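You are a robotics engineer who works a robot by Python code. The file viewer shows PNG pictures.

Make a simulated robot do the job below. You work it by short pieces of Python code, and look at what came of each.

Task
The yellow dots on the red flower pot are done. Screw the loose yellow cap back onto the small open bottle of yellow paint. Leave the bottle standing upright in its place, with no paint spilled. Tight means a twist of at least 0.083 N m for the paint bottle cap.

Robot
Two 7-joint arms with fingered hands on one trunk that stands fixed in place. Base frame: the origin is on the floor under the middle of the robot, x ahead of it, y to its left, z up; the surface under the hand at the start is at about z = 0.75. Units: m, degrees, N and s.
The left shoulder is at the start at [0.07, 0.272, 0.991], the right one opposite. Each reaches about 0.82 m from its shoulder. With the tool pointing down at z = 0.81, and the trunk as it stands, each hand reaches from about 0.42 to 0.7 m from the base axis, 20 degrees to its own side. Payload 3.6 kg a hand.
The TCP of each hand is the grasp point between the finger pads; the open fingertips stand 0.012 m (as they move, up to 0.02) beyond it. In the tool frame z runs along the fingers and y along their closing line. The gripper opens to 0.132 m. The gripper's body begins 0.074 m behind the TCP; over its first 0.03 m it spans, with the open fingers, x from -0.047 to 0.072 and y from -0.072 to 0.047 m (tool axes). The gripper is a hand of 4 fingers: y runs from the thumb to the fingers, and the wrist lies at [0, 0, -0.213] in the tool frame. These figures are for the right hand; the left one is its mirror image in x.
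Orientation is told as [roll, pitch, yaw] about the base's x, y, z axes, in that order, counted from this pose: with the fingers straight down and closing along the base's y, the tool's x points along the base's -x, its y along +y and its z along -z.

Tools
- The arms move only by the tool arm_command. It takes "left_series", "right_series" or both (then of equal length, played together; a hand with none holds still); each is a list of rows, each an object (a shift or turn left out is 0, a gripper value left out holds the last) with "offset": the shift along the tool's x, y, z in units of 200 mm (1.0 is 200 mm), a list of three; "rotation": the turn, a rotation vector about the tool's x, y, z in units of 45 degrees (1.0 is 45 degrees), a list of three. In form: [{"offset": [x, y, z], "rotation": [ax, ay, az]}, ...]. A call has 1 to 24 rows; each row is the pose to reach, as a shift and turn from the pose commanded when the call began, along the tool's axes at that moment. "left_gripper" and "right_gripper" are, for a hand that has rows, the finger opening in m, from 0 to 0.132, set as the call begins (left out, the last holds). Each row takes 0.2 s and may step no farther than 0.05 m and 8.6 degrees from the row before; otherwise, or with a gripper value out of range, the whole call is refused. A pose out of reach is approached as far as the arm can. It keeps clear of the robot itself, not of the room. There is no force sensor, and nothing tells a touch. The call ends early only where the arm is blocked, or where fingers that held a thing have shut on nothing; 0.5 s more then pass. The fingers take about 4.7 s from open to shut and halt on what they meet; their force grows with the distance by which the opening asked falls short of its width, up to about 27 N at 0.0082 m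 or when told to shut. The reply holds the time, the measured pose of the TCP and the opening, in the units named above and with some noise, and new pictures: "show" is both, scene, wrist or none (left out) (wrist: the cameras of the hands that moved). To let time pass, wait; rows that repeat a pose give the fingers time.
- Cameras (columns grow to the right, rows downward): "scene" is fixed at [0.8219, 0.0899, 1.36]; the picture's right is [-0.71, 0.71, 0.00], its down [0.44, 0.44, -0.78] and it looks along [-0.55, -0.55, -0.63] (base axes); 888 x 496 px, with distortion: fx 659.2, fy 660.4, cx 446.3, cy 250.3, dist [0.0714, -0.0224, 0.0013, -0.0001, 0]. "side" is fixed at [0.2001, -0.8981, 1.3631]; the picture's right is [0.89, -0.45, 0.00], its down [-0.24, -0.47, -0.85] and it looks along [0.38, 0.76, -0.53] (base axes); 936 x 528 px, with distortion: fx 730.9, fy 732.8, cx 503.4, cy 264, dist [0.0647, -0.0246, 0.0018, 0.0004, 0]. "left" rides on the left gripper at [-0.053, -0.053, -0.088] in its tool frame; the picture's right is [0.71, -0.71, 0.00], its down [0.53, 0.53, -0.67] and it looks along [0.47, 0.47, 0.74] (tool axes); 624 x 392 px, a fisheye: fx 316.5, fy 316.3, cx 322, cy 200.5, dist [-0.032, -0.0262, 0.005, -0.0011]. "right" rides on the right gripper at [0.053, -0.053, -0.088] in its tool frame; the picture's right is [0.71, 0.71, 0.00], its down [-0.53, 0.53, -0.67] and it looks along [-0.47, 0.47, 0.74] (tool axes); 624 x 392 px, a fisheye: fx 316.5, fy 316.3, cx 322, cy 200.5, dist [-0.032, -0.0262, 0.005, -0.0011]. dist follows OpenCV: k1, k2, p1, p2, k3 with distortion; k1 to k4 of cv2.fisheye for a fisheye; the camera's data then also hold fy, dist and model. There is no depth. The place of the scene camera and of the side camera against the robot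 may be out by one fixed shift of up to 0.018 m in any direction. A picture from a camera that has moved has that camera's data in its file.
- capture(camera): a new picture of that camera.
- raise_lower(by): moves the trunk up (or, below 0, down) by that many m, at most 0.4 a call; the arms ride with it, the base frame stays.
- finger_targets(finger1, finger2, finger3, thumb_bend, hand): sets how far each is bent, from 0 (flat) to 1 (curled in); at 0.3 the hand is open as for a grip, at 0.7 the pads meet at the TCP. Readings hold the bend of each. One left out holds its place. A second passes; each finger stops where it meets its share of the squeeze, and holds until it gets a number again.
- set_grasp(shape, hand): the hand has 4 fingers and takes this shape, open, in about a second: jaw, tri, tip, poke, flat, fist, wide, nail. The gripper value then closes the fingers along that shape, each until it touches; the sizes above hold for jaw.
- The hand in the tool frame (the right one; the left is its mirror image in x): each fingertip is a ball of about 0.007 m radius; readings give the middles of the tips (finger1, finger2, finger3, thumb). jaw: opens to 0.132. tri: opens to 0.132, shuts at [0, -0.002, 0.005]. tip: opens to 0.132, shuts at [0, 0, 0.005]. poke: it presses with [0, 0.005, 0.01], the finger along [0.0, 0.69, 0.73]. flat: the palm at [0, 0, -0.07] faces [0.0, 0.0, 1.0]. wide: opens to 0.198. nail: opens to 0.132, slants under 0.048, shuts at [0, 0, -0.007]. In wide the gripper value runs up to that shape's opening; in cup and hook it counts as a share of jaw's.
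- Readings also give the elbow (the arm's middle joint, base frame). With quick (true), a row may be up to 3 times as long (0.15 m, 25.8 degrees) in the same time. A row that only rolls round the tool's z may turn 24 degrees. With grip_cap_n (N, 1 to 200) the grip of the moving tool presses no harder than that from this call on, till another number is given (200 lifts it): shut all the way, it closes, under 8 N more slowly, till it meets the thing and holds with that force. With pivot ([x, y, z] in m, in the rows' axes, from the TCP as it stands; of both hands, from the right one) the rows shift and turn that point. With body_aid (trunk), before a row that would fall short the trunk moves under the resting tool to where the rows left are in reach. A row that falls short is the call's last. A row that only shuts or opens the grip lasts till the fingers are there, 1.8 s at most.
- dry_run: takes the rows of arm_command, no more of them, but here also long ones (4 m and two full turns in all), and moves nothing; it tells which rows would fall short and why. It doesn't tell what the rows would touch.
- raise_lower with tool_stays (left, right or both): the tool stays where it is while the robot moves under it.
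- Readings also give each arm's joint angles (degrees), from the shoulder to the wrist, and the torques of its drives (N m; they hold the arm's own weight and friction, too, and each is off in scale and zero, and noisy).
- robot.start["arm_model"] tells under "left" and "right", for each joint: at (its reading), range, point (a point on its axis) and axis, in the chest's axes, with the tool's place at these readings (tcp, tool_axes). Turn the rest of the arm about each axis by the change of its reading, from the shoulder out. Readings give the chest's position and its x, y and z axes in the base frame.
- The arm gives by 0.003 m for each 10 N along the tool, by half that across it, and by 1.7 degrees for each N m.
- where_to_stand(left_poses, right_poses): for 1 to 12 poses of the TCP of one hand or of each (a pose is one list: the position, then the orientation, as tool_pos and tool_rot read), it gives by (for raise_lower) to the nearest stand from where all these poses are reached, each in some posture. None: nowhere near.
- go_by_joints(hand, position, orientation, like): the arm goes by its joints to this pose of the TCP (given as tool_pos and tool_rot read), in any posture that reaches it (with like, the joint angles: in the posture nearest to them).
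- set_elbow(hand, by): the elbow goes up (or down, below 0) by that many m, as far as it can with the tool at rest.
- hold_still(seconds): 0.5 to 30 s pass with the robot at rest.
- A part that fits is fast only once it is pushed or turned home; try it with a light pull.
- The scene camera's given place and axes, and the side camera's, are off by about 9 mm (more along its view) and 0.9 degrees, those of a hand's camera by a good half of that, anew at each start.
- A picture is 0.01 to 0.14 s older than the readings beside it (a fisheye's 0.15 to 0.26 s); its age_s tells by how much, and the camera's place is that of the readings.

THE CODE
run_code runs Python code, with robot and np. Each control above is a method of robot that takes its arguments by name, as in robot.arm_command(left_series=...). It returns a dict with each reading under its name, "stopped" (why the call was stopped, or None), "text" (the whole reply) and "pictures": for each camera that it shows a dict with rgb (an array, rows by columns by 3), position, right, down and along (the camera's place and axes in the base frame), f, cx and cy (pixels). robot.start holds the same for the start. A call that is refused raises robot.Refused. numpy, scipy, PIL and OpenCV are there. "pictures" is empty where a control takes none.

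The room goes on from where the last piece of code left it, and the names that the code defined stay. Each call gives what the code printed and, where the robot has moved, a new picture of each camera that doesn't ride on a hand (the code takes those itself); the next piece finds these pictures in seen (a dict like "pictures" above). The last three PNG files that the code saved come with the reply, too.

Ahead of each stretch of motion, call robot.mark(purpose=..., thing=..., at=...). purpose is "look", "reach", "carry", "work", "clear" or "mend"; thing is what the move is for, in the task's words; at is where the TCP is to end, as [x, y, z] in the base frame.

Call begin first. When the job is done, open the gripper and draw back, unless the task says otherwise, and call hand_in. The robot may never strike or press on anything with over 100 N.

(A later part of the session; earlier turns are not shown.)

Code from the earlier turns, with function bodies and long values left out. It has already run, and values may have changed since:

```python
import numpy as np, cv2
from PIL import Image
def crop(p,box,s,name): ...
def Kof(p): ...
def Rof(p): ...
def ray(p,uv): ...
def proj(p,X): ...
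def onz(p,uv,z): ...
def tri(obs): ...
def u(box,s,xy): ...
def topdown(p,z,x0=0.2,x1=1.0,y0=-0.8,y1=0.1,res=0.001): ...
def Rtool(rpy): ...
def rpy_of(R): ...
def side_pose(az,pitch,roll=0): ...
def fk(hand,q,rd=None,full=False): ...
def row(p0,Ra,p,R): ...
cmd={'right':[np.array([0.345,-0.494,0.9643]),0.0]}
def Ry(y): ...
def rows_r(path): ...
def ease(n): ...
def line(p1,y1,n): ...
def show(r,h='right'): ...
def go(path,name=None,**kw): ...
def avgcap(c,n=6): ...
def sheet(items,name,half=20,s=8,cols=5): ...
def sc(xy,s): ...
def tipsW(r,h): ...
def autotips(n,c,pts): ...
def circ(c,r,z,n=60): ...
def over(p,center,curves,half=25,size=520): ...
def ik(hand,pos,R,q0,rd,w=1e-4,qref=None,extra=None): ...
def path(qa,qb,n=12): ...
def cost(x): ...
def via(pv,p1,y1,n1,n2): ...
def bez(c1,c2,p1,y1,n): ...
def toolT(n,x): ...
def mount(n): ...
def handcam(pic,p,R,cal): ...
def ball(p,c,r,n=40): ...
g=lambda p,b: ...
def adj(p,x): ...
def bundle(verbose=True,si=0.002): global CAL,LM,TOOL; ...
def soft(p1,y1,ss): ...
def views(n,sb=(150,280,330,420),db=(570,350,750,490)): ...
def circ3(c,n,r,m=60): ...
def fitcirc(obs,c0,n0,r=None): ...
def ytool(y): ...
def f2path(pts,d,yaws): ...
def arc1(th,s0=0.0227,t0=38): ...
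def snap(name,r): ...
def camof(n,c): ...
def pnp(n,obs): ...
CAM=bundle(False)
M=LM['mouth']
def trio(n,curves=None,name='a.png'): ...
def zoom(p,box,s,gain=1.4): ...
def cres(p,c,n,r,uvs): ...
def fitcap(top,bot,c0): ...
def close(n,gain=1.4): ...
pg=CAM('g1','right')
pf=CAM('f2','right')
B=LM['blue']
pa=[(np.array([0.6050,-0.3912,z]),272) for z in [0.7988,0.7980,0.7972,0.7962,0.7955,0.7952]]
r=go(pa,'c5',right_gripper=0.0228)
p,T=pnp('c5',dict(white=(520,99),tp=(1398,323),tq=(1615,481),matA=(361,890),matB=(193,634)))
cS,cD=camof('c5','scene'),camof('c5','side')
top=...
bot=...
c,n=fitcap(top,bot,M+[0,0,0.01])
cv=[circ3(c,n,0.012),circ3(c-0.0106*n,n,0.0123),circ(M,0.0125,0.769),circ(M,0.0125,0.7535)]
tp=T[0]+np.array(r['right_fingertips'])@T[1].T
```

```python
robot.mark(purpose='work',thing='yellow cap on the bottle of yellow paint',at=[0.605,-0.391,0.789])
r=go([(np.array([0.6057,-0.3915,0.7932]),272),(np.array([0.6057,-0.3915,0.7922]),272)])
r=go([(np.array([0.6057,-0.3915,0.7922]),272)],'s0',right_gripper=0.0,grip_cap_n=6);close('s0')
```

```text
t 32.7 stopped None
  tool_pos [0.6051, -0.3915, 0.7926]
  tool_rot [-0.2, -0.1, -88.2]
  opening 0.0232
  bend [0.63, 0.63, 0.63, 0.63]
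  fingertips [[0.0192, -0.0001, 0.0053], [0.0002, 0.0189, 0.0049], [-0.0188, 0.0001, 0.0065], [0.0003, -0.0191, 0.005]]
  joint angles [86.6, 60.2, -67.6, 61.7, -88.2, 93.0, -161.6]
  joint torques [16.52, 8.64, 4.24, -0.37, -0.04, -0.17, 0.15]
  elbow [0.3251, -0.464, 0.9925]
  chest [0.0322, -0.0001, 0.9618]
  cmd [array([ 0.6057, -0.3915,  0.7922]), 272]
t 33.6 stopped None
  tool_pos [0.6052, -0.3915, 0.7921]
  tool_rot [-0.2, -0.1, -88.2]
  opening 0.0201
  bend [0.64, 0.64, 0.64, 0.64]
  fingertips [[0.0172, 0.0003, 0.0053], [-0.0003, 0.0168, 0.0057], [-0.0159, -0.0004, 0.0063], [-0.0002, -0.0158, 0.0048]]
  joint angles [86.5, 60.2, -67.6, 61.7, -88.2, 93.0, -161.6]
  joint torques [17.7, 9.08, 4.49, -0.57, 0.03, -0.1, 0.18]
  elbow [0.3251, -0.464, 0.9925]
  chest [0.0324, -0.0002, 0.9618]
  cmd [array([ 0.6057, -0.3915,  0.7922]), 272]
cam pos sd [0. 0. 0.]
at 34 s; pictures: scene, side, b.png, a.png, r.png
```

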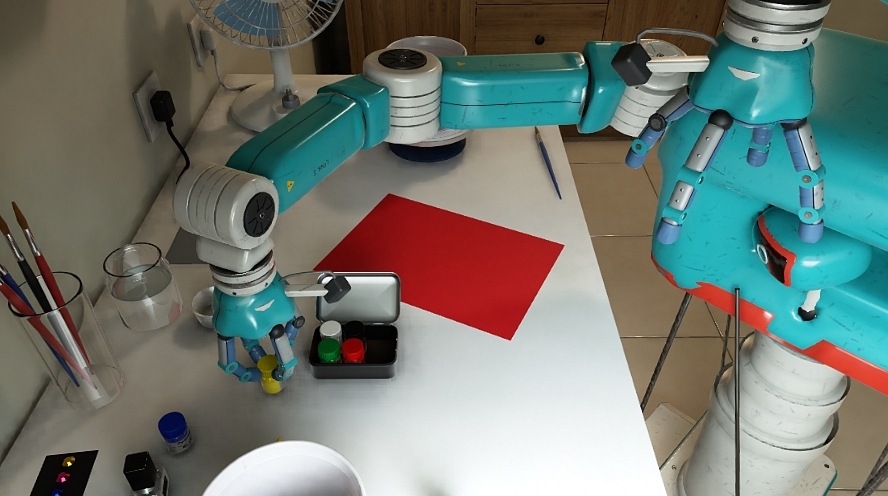

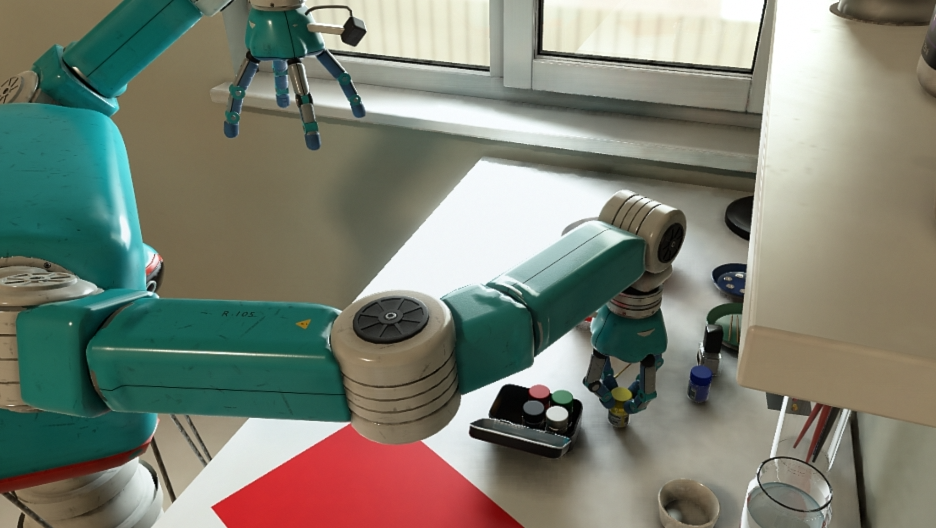

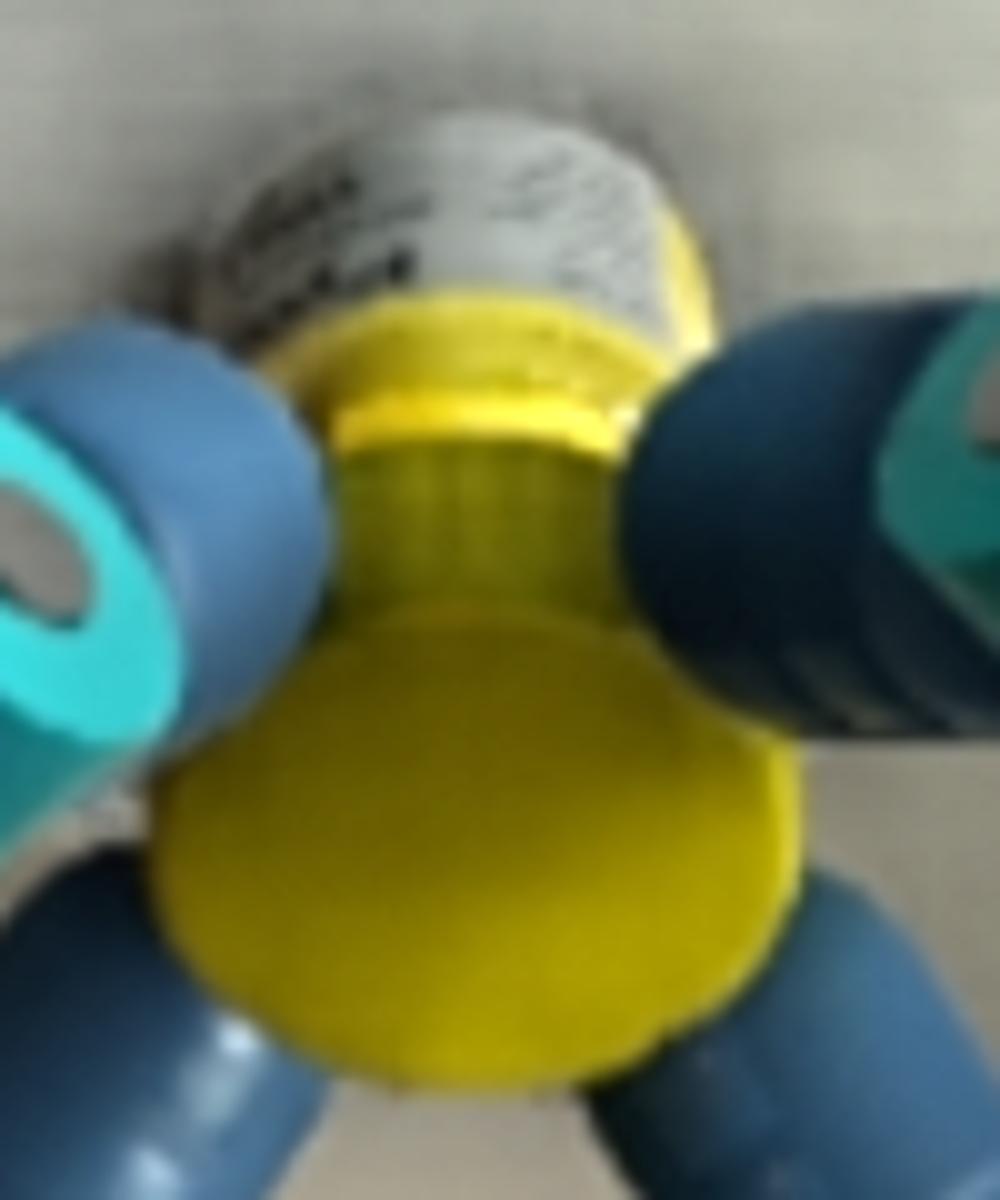

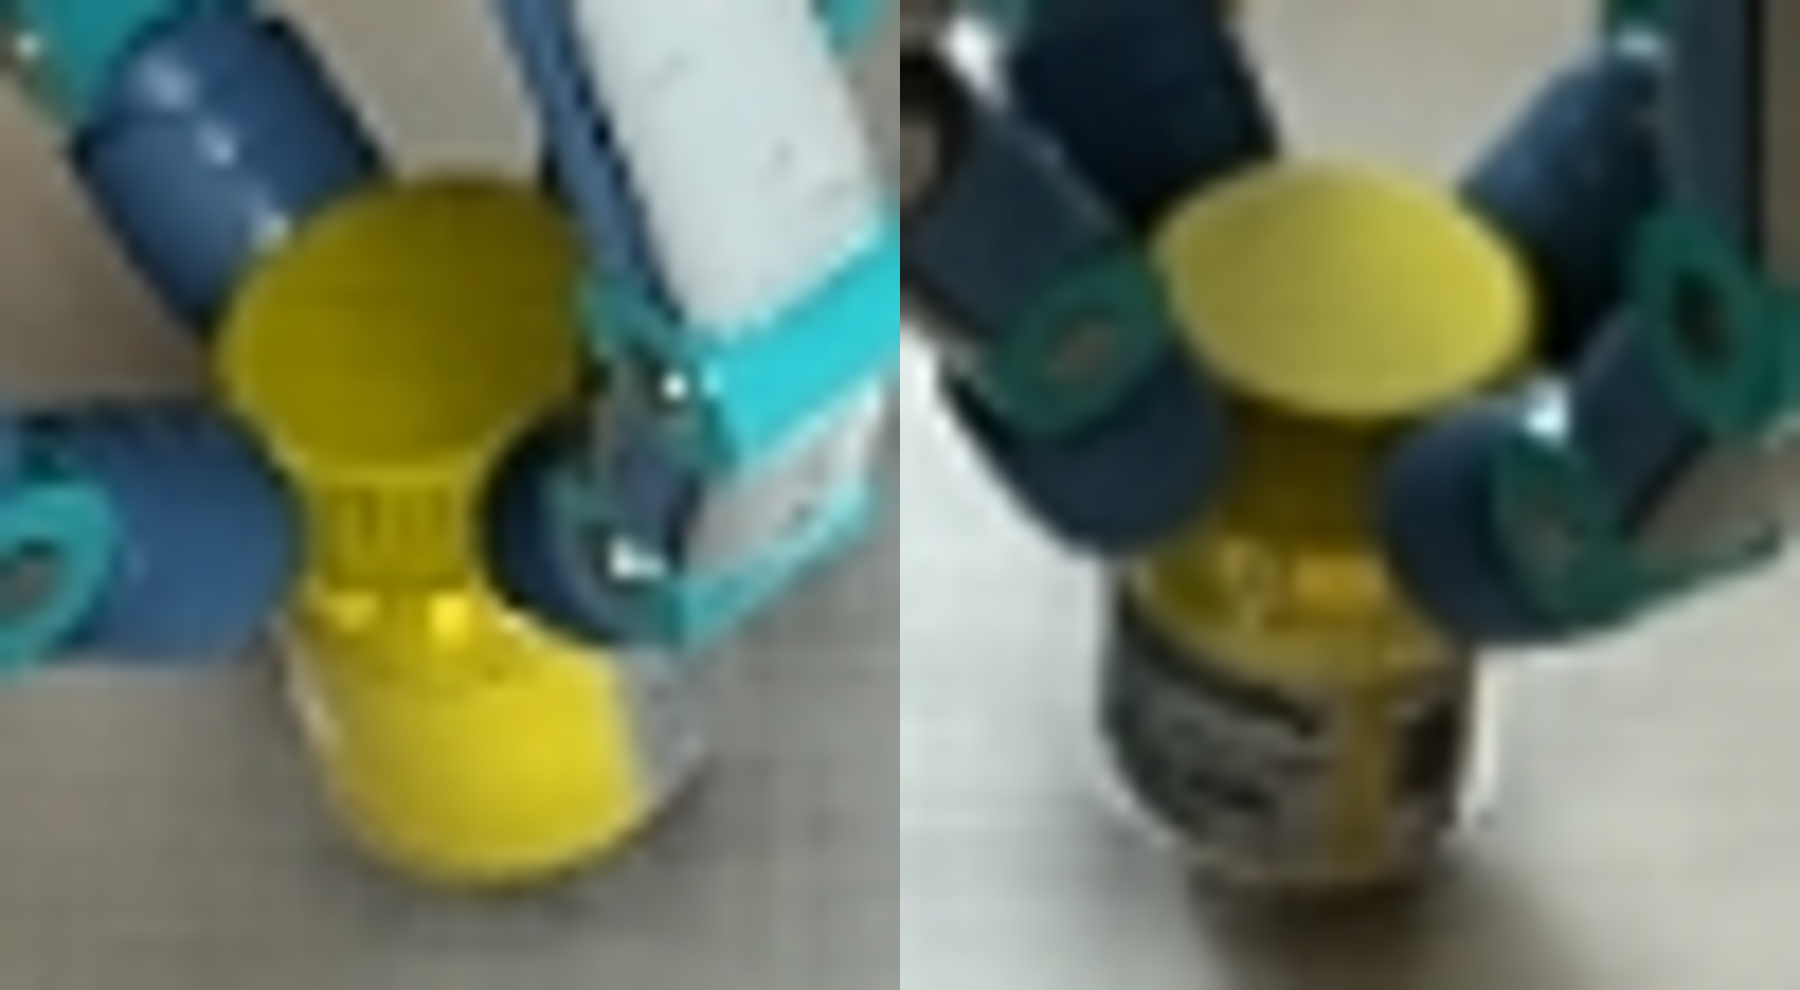

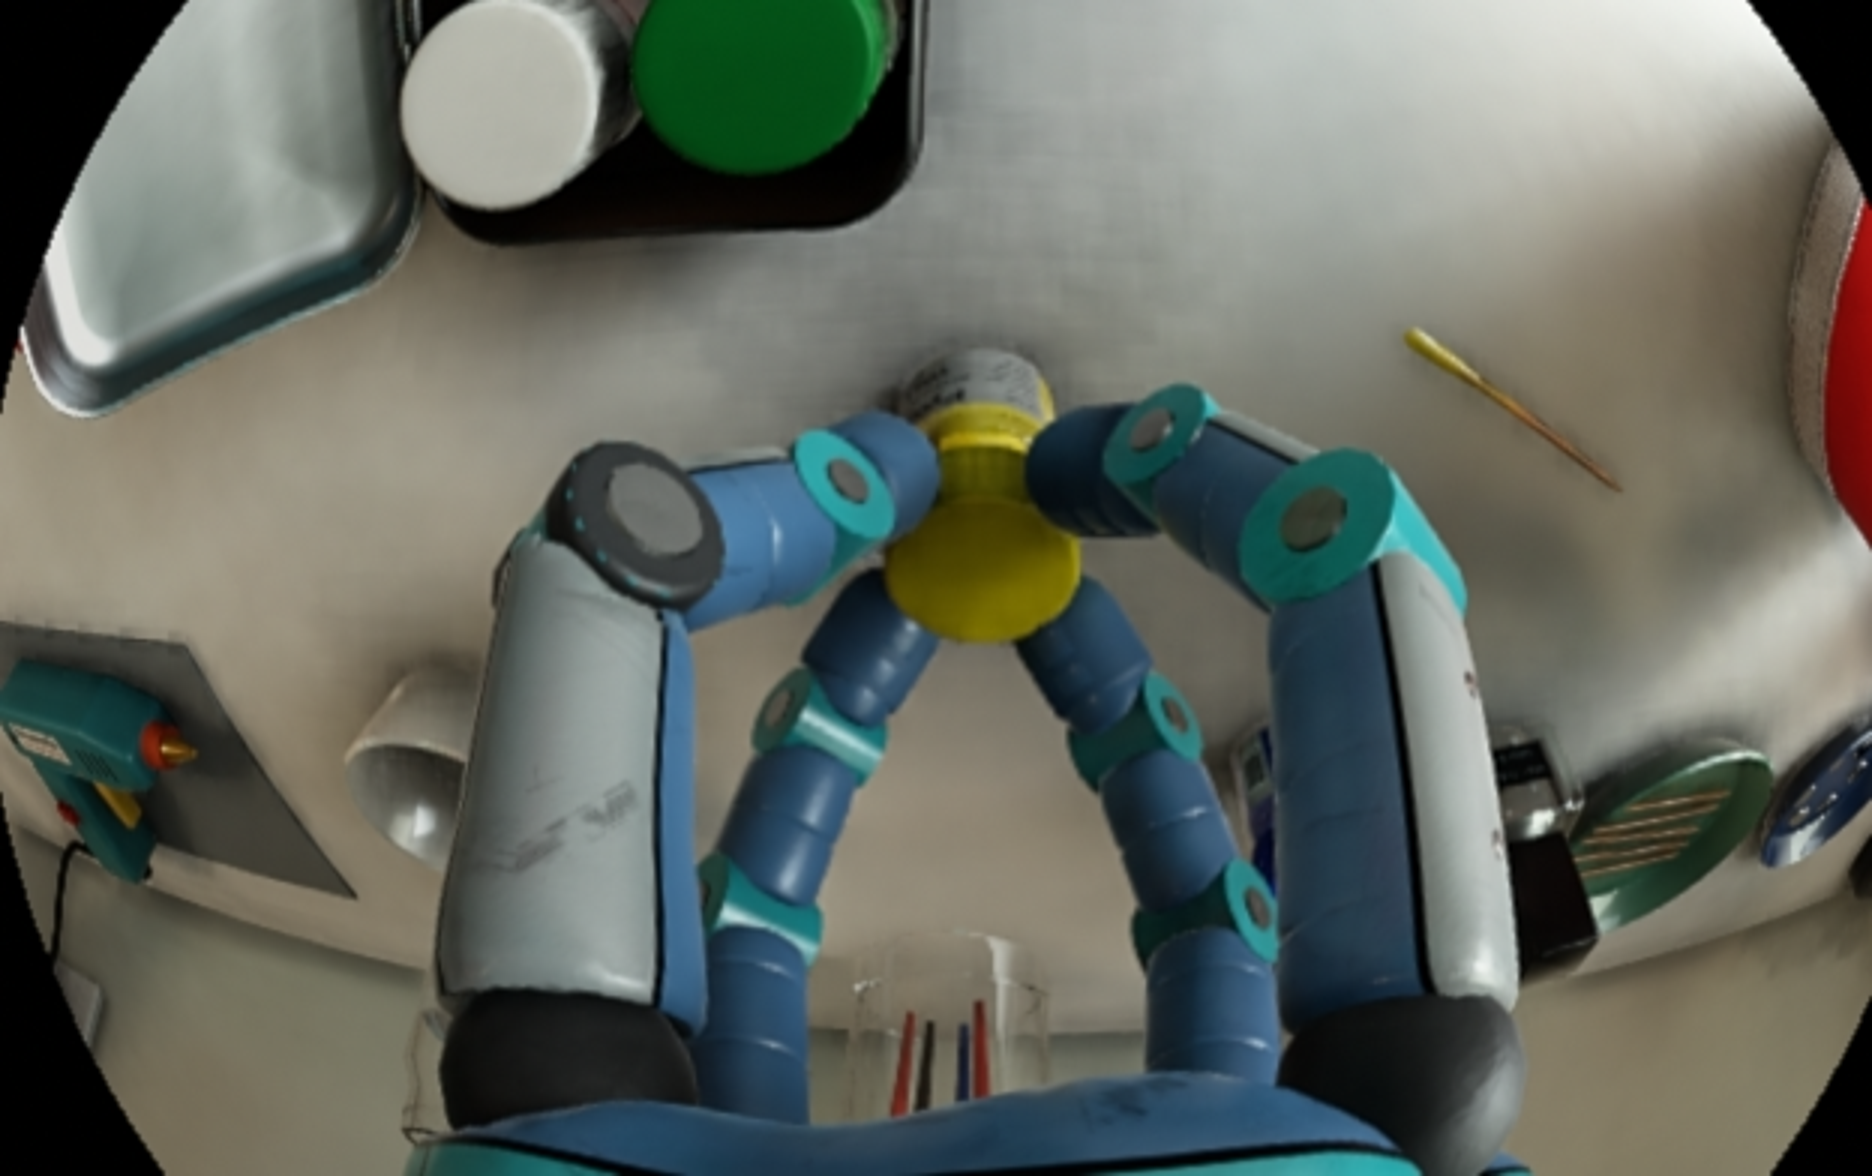

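```python
def turn(z1,y1,n,lead=(),xy=None):
    p0,y0=cmd['right'];xy=p0[:2] if xy is None else xy
    pa=[(np.r_[xy,z],y0) for z in lead];z0=lead[-1] if len(lead) else p0[2]
    ss=np.cumsum([0.6]+[1]*(n-2)+[0.25]);ss/=ss[-1]
    return pa+[(np.r_[xy,z0+(z1-z0)*s],y0+(y1-y0)*s) for s in ss]
r=go(turn(0.7882,182,12,lead=[0.7905,0.789]),'s1');close('s1')
```

```text
t 36.9 stopped None
  tool_pos [0.6052, -0.391, 0.7898]
  tool_rot [-0.1, 0.0, -177.9]
  opening 0.02
  bend [0.64, 0.64, 0.64, 0.64]
  fingertips [[0.0172, 0.0003, 0.0053], [-0.0003, 0.0168, 0.0057], [-0.0159, -0.0004, 0.0063], [-0.0002, -0.0158, 0.0048]]
  joint angles [86.2, 60.3, -67.6, 61.9, -88.2, 92.5, -72.0]
  joint torques [14.74, 7.04, 3.44, -0.5, 0.12, -0.04, 0.24]
  elbow [0.3245, -0.4642, 0.9913]
  chest [0.032, 0.0001, 0.9619]
  cmd [array([ 0.6057, -0.3915,  0.7882]), np.float64(182.0)]
cam pos sd [0. 0. 0.]
at 37 s; pictures: scene, side, b.png, a.png, r.png
```

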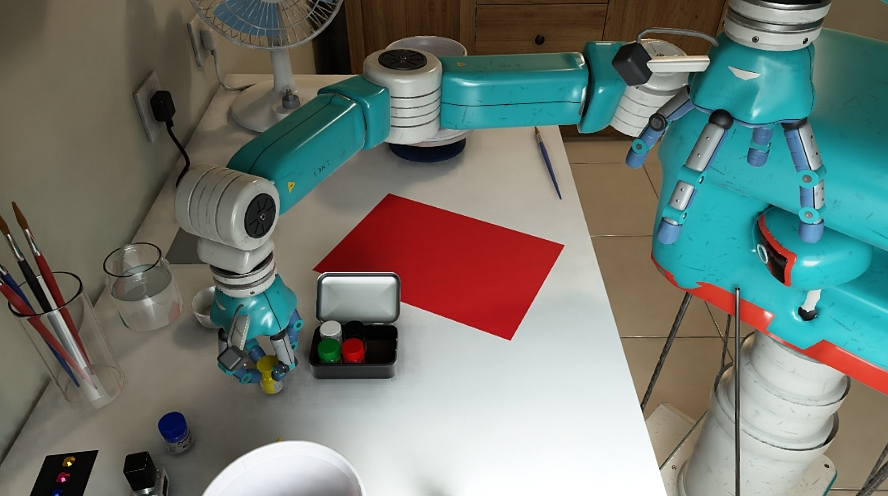

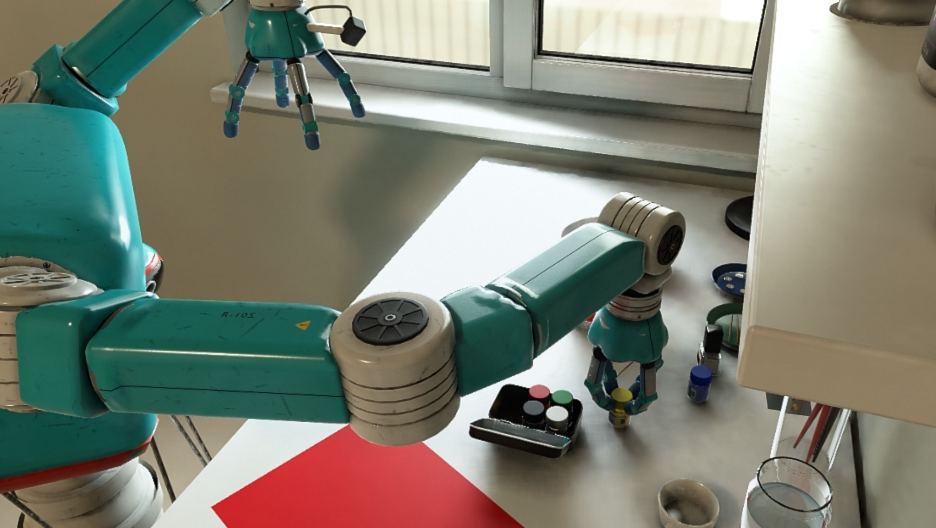

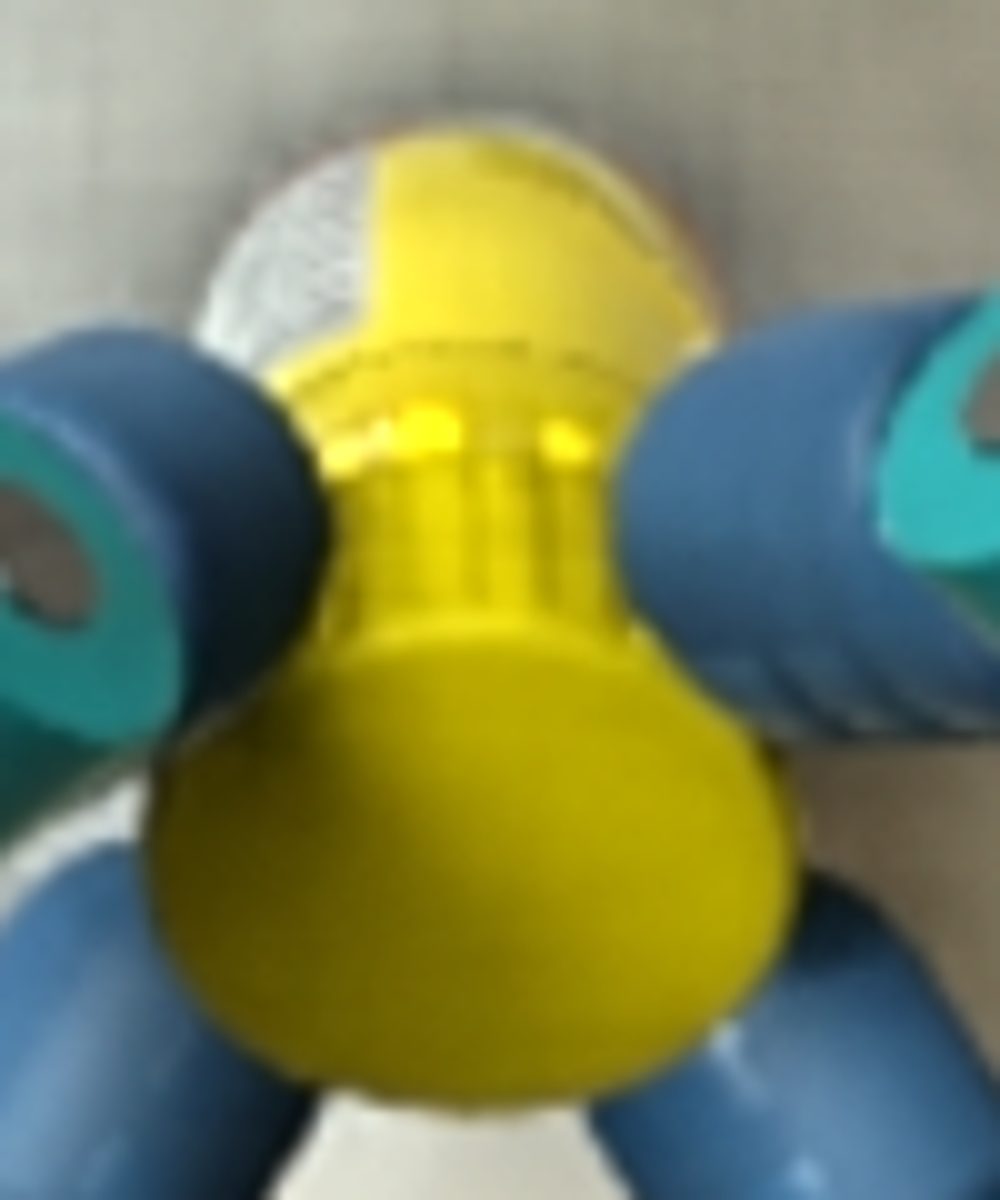

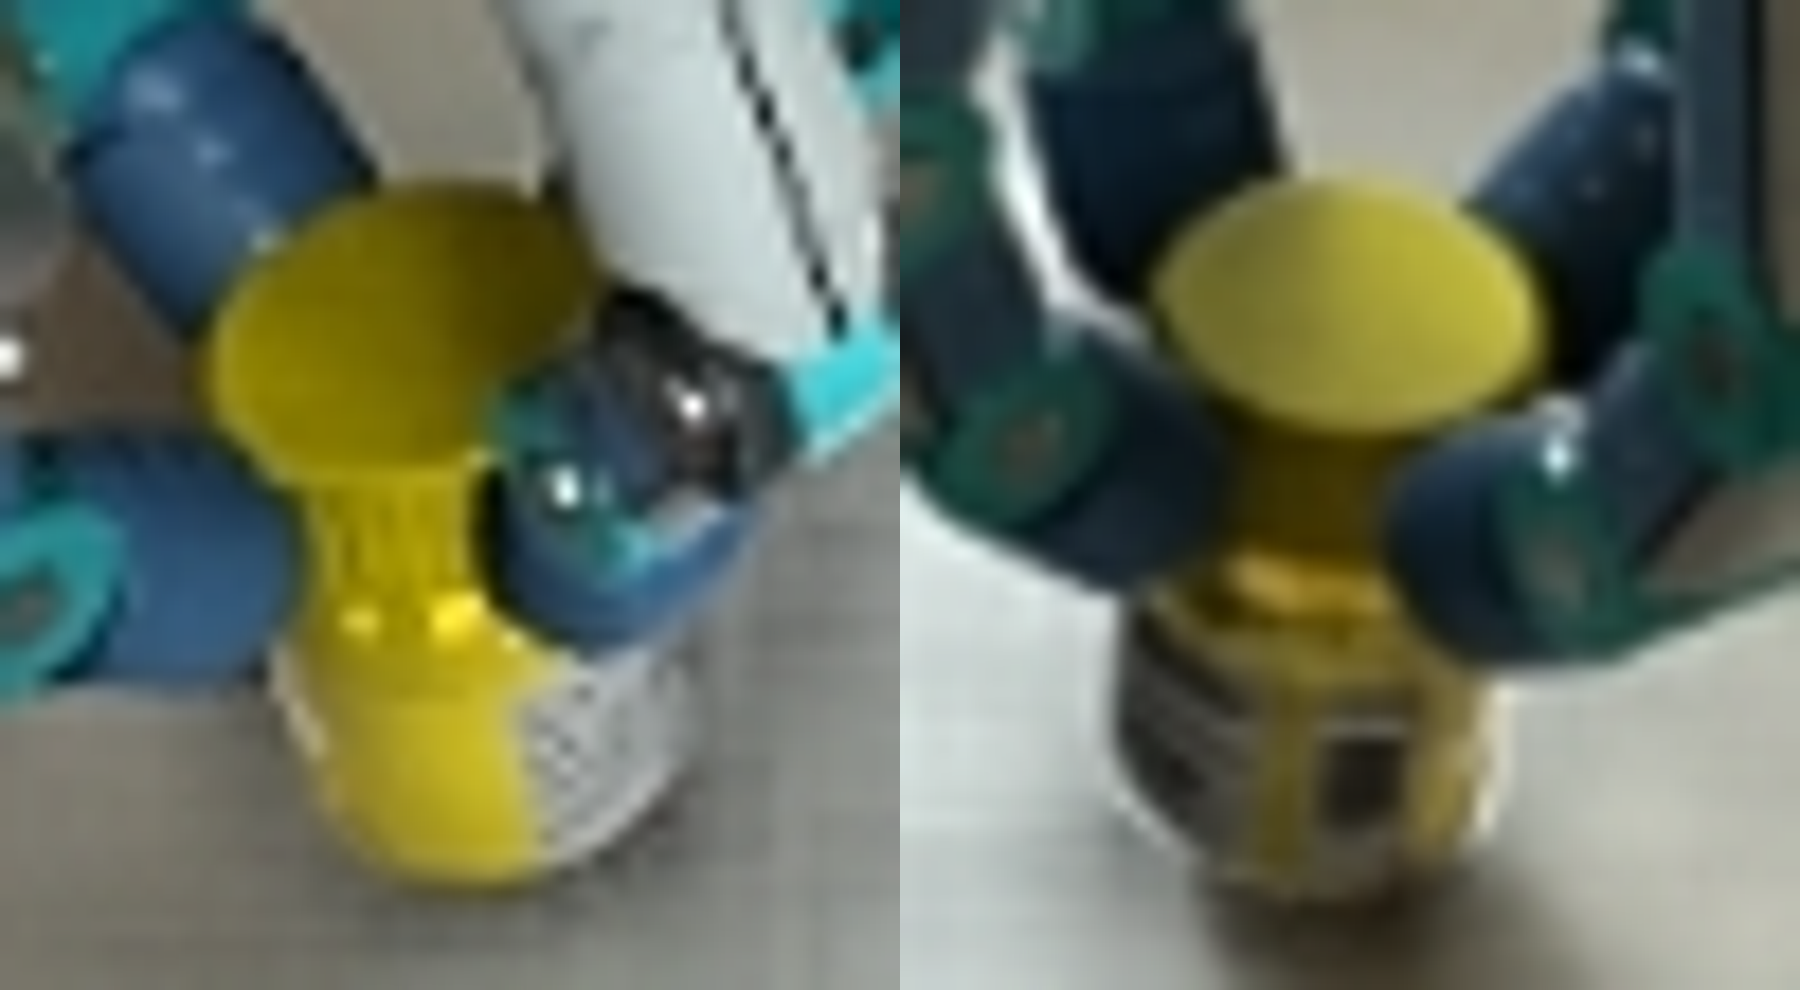

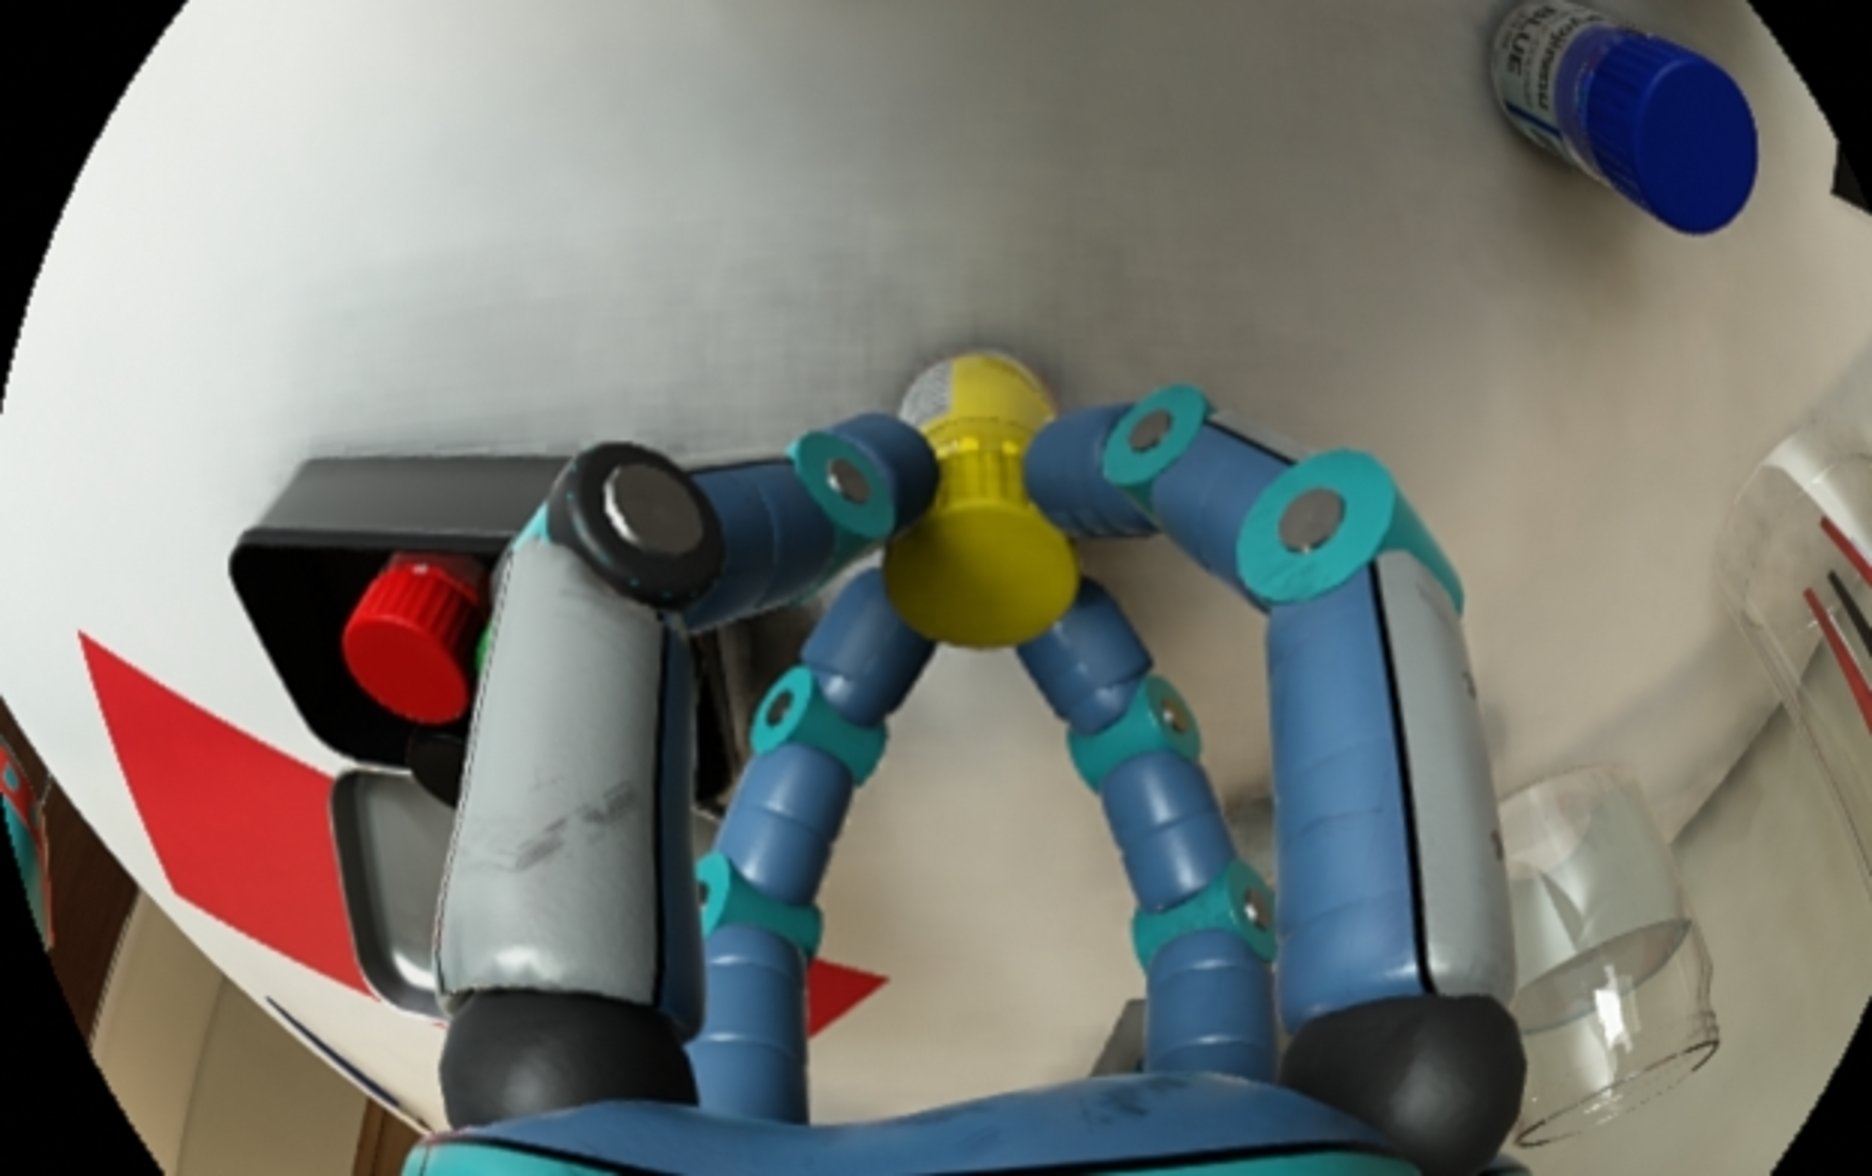

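```python
BC=np.array([0.6053,-0.3912])
def azim(p,uv,c=None,rad=0.0125):
    c=BC if c is None else c;o,d=ray(p,uv);o2=o[:2]-c;a=d[:2]@d[:2];b=o2@d[:2];t=(-b-np.sqrt(max(0,b*b-a*(o2@o2-rad**2))))/a;X=o+t*d
    return round(float(np.degrees(np.arctan2(X[1]-c[1],X[0]-c[0]))),1),round(float(X[2]),4)
print('label edge scene s0,s1',azim(cS,u((245,345),18,(630,740))),azim(cS,u((245,345),18,(525,780))))
print('stripe side s0,s1',azim(cD,u((597,378),18,(455,780))),azim(cD,u((597,378),18,(380,780))))
r=go(turn(0.7845,92,12,lead=[0.787,0.7858]),'s2',right_gripper=0.0,grip_cap_n=12);close('s2')
```

```text
label edge scene s0,s1 (94.6, 0.7608) (63.2, 0.7618)
stripe side s0,s1 (-107.7, 0.7612) (-129.6, 0.761)
t 40.3 stopped None
  tool_pos [0.6061, -0.3922, 0.7892]
  tool_rot [-0.2, -0.2, 91.9]
  opening 0.0213
  bend [0.64, 0.65, 0.65, 0.64]
  fingertips [[0.0178, 0.0002, 0.0038], [-0.0003, 0.0161, 0.0039], [-0.0158, 0.0004, 0.0048], [-0.0002, -0.0158, 0.0048]]
  joint angles [86.0, 60.3, -67.5, 62.0, -88.3, 92.2, 18.1]
  joint torques [14.17, 6.94, 2.67, -0.96, -0.28, -0.04, 0.13]
  elbow [0.3241, -0.463, 0.9897]
  chest [0.0318, 0.0001, 0.9619]
  cmd [array([ 0.6057, -0.3915,  0.7845]), np.float64(92.0)]
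cam pos sd [0. 0. 0.]
at 40 s; pictures: scene, side, b.png, a.png, r.png
```

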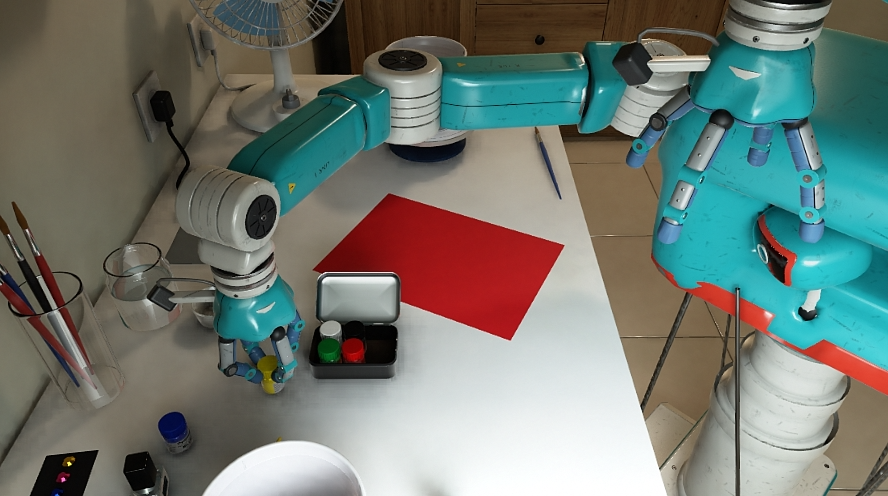

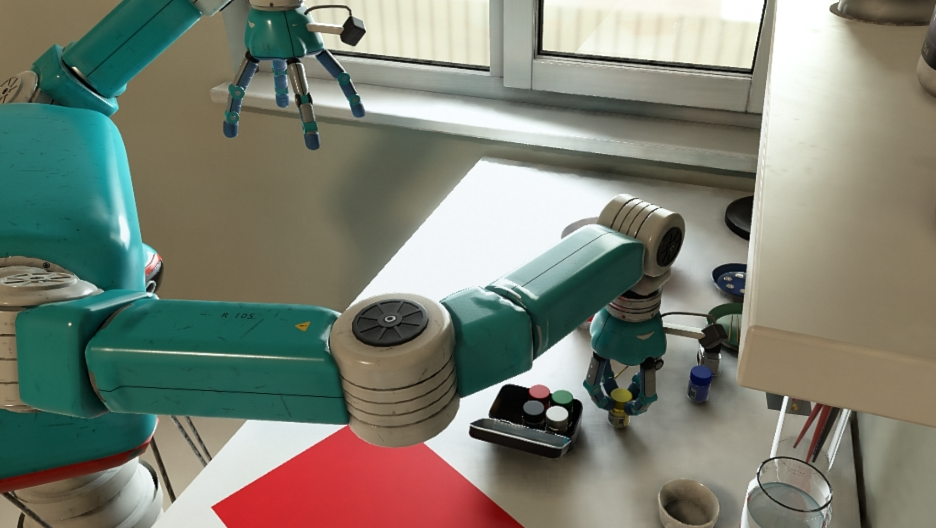

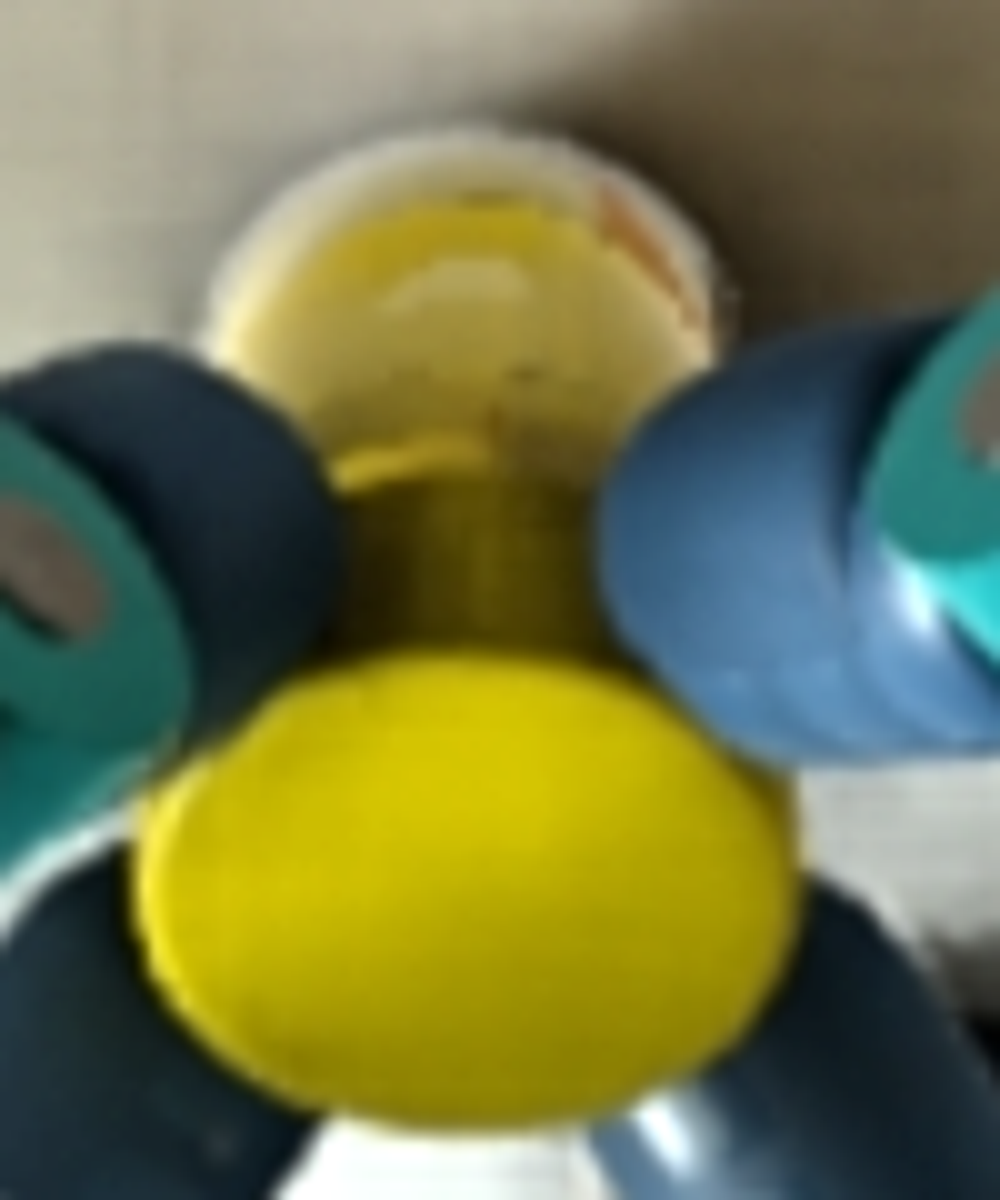

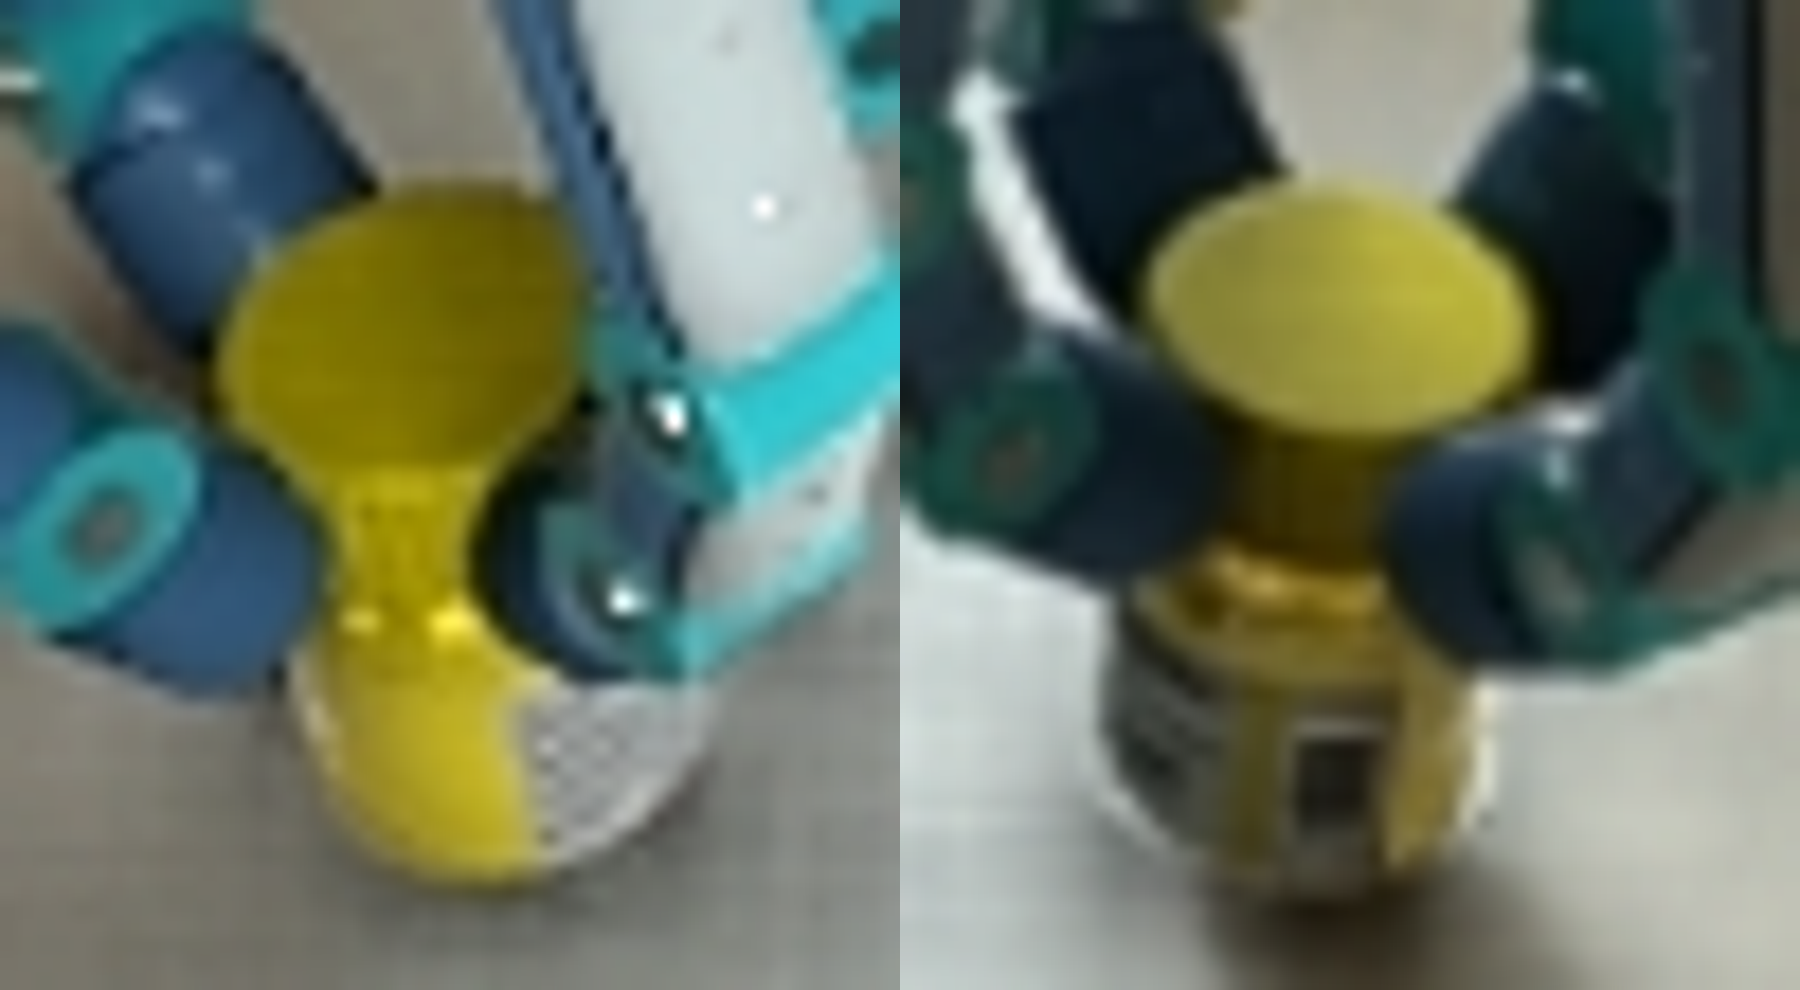

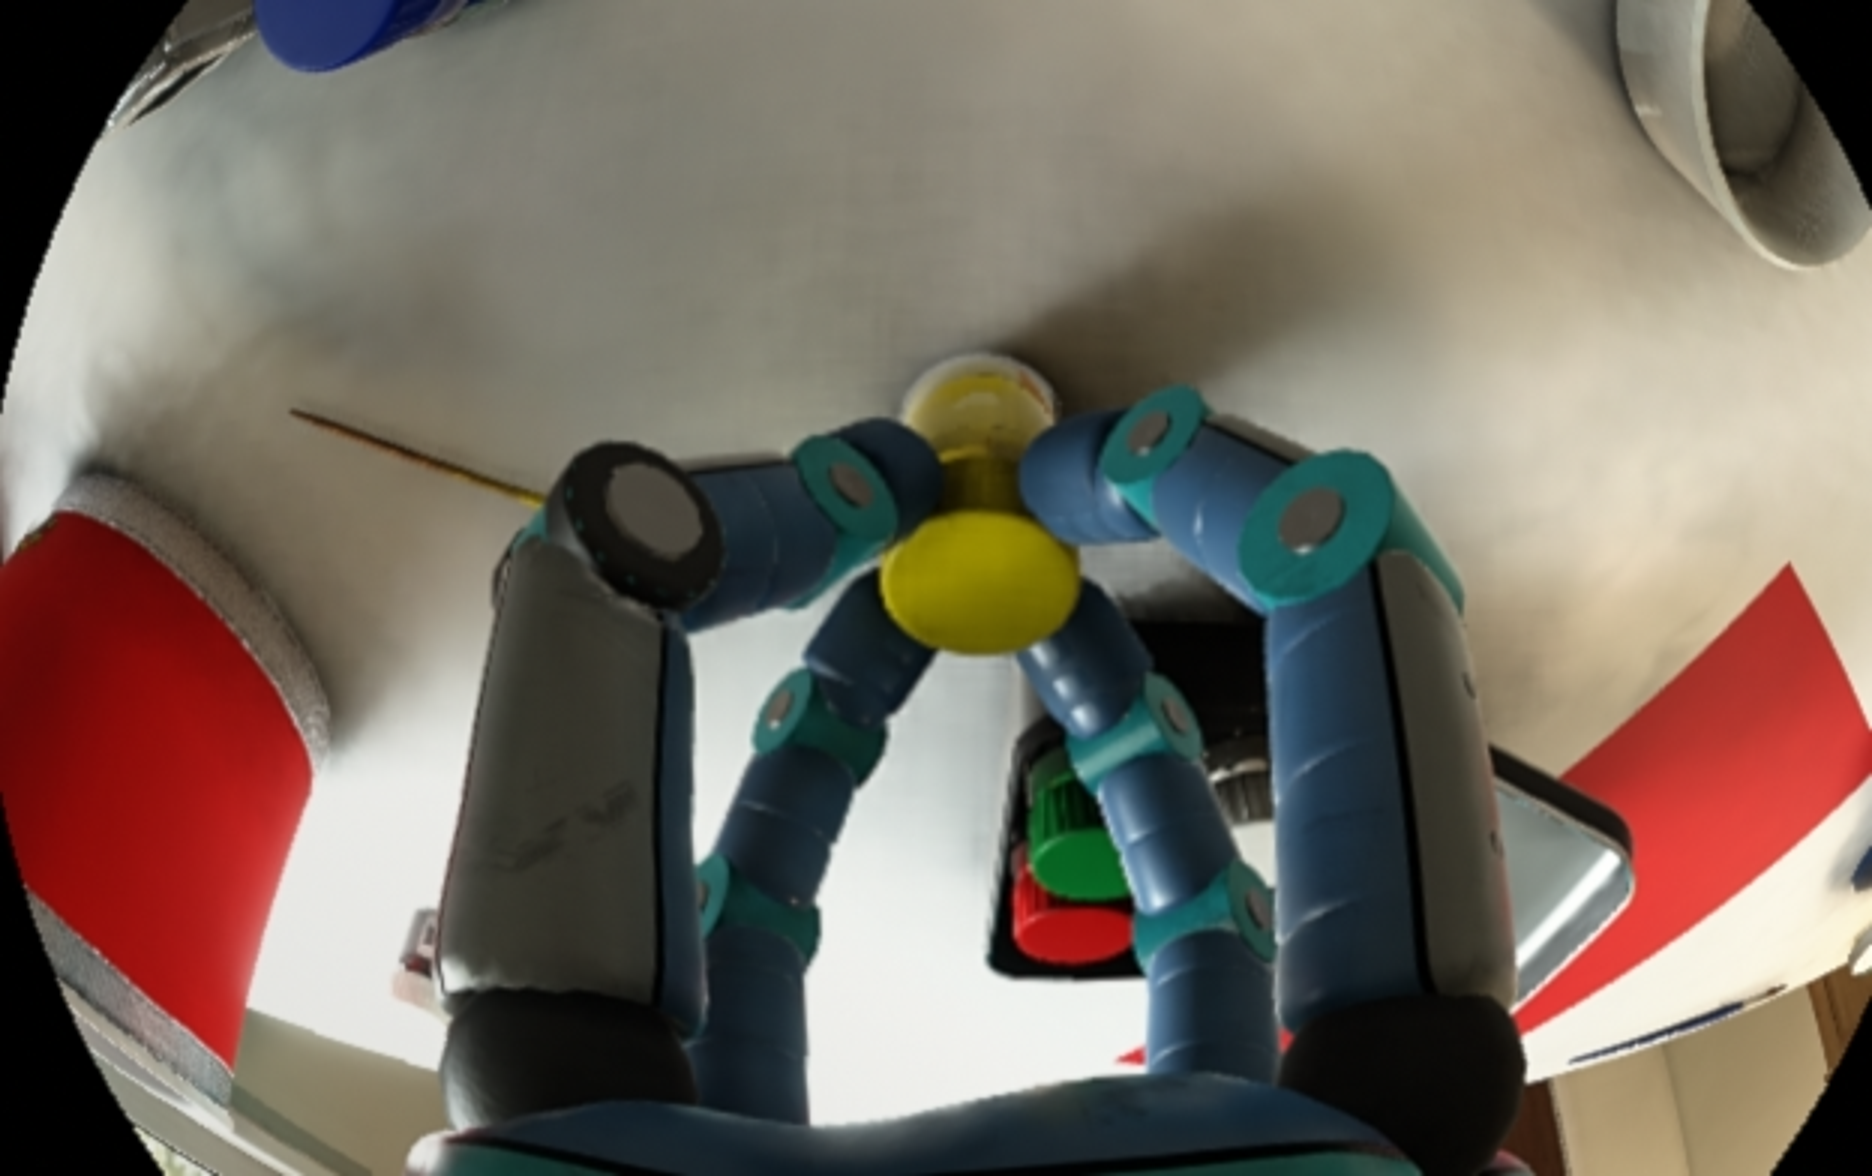

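```python
r=go(turn(0.7815,2,12,lead=[0.783]),'s3');close('s3')
```

```text
t 43.4 stopped None
  tool_pos [0.6064, -0.3913, 0.7886]
  tool_rot [0.0, -0.4, 2.2]
  opening 0.0218
  bend [0.65, 0.65, 0.65, 0.63]
  fingertips [[0.0178, 0.0002, 0.0038], [-0.0003, 0.0161, 0.0039], [-0.0158, 0.0004, 0.0048], [0.0, -0.0161, 0.0036]]
  joint angles [87.1, 60.7, -70.2, 62.3, -86.8, 90.8, 108.2]
  joint torques [11.82, 6.33, 2.36, -0.77, 0.07, -0.16, 0.16]
  elbow [0.3266, -0.4631, 0.9942]
  chest [0.031, 0.0001, 0.963]
  cmd [array([ 0.6057, -0.3915,  0.7815]), np.float64(2.0)]
cam pos sd [0. 0. 0.]
at 43 s; pictures: scene, side, b.png, a.png, r.png
```

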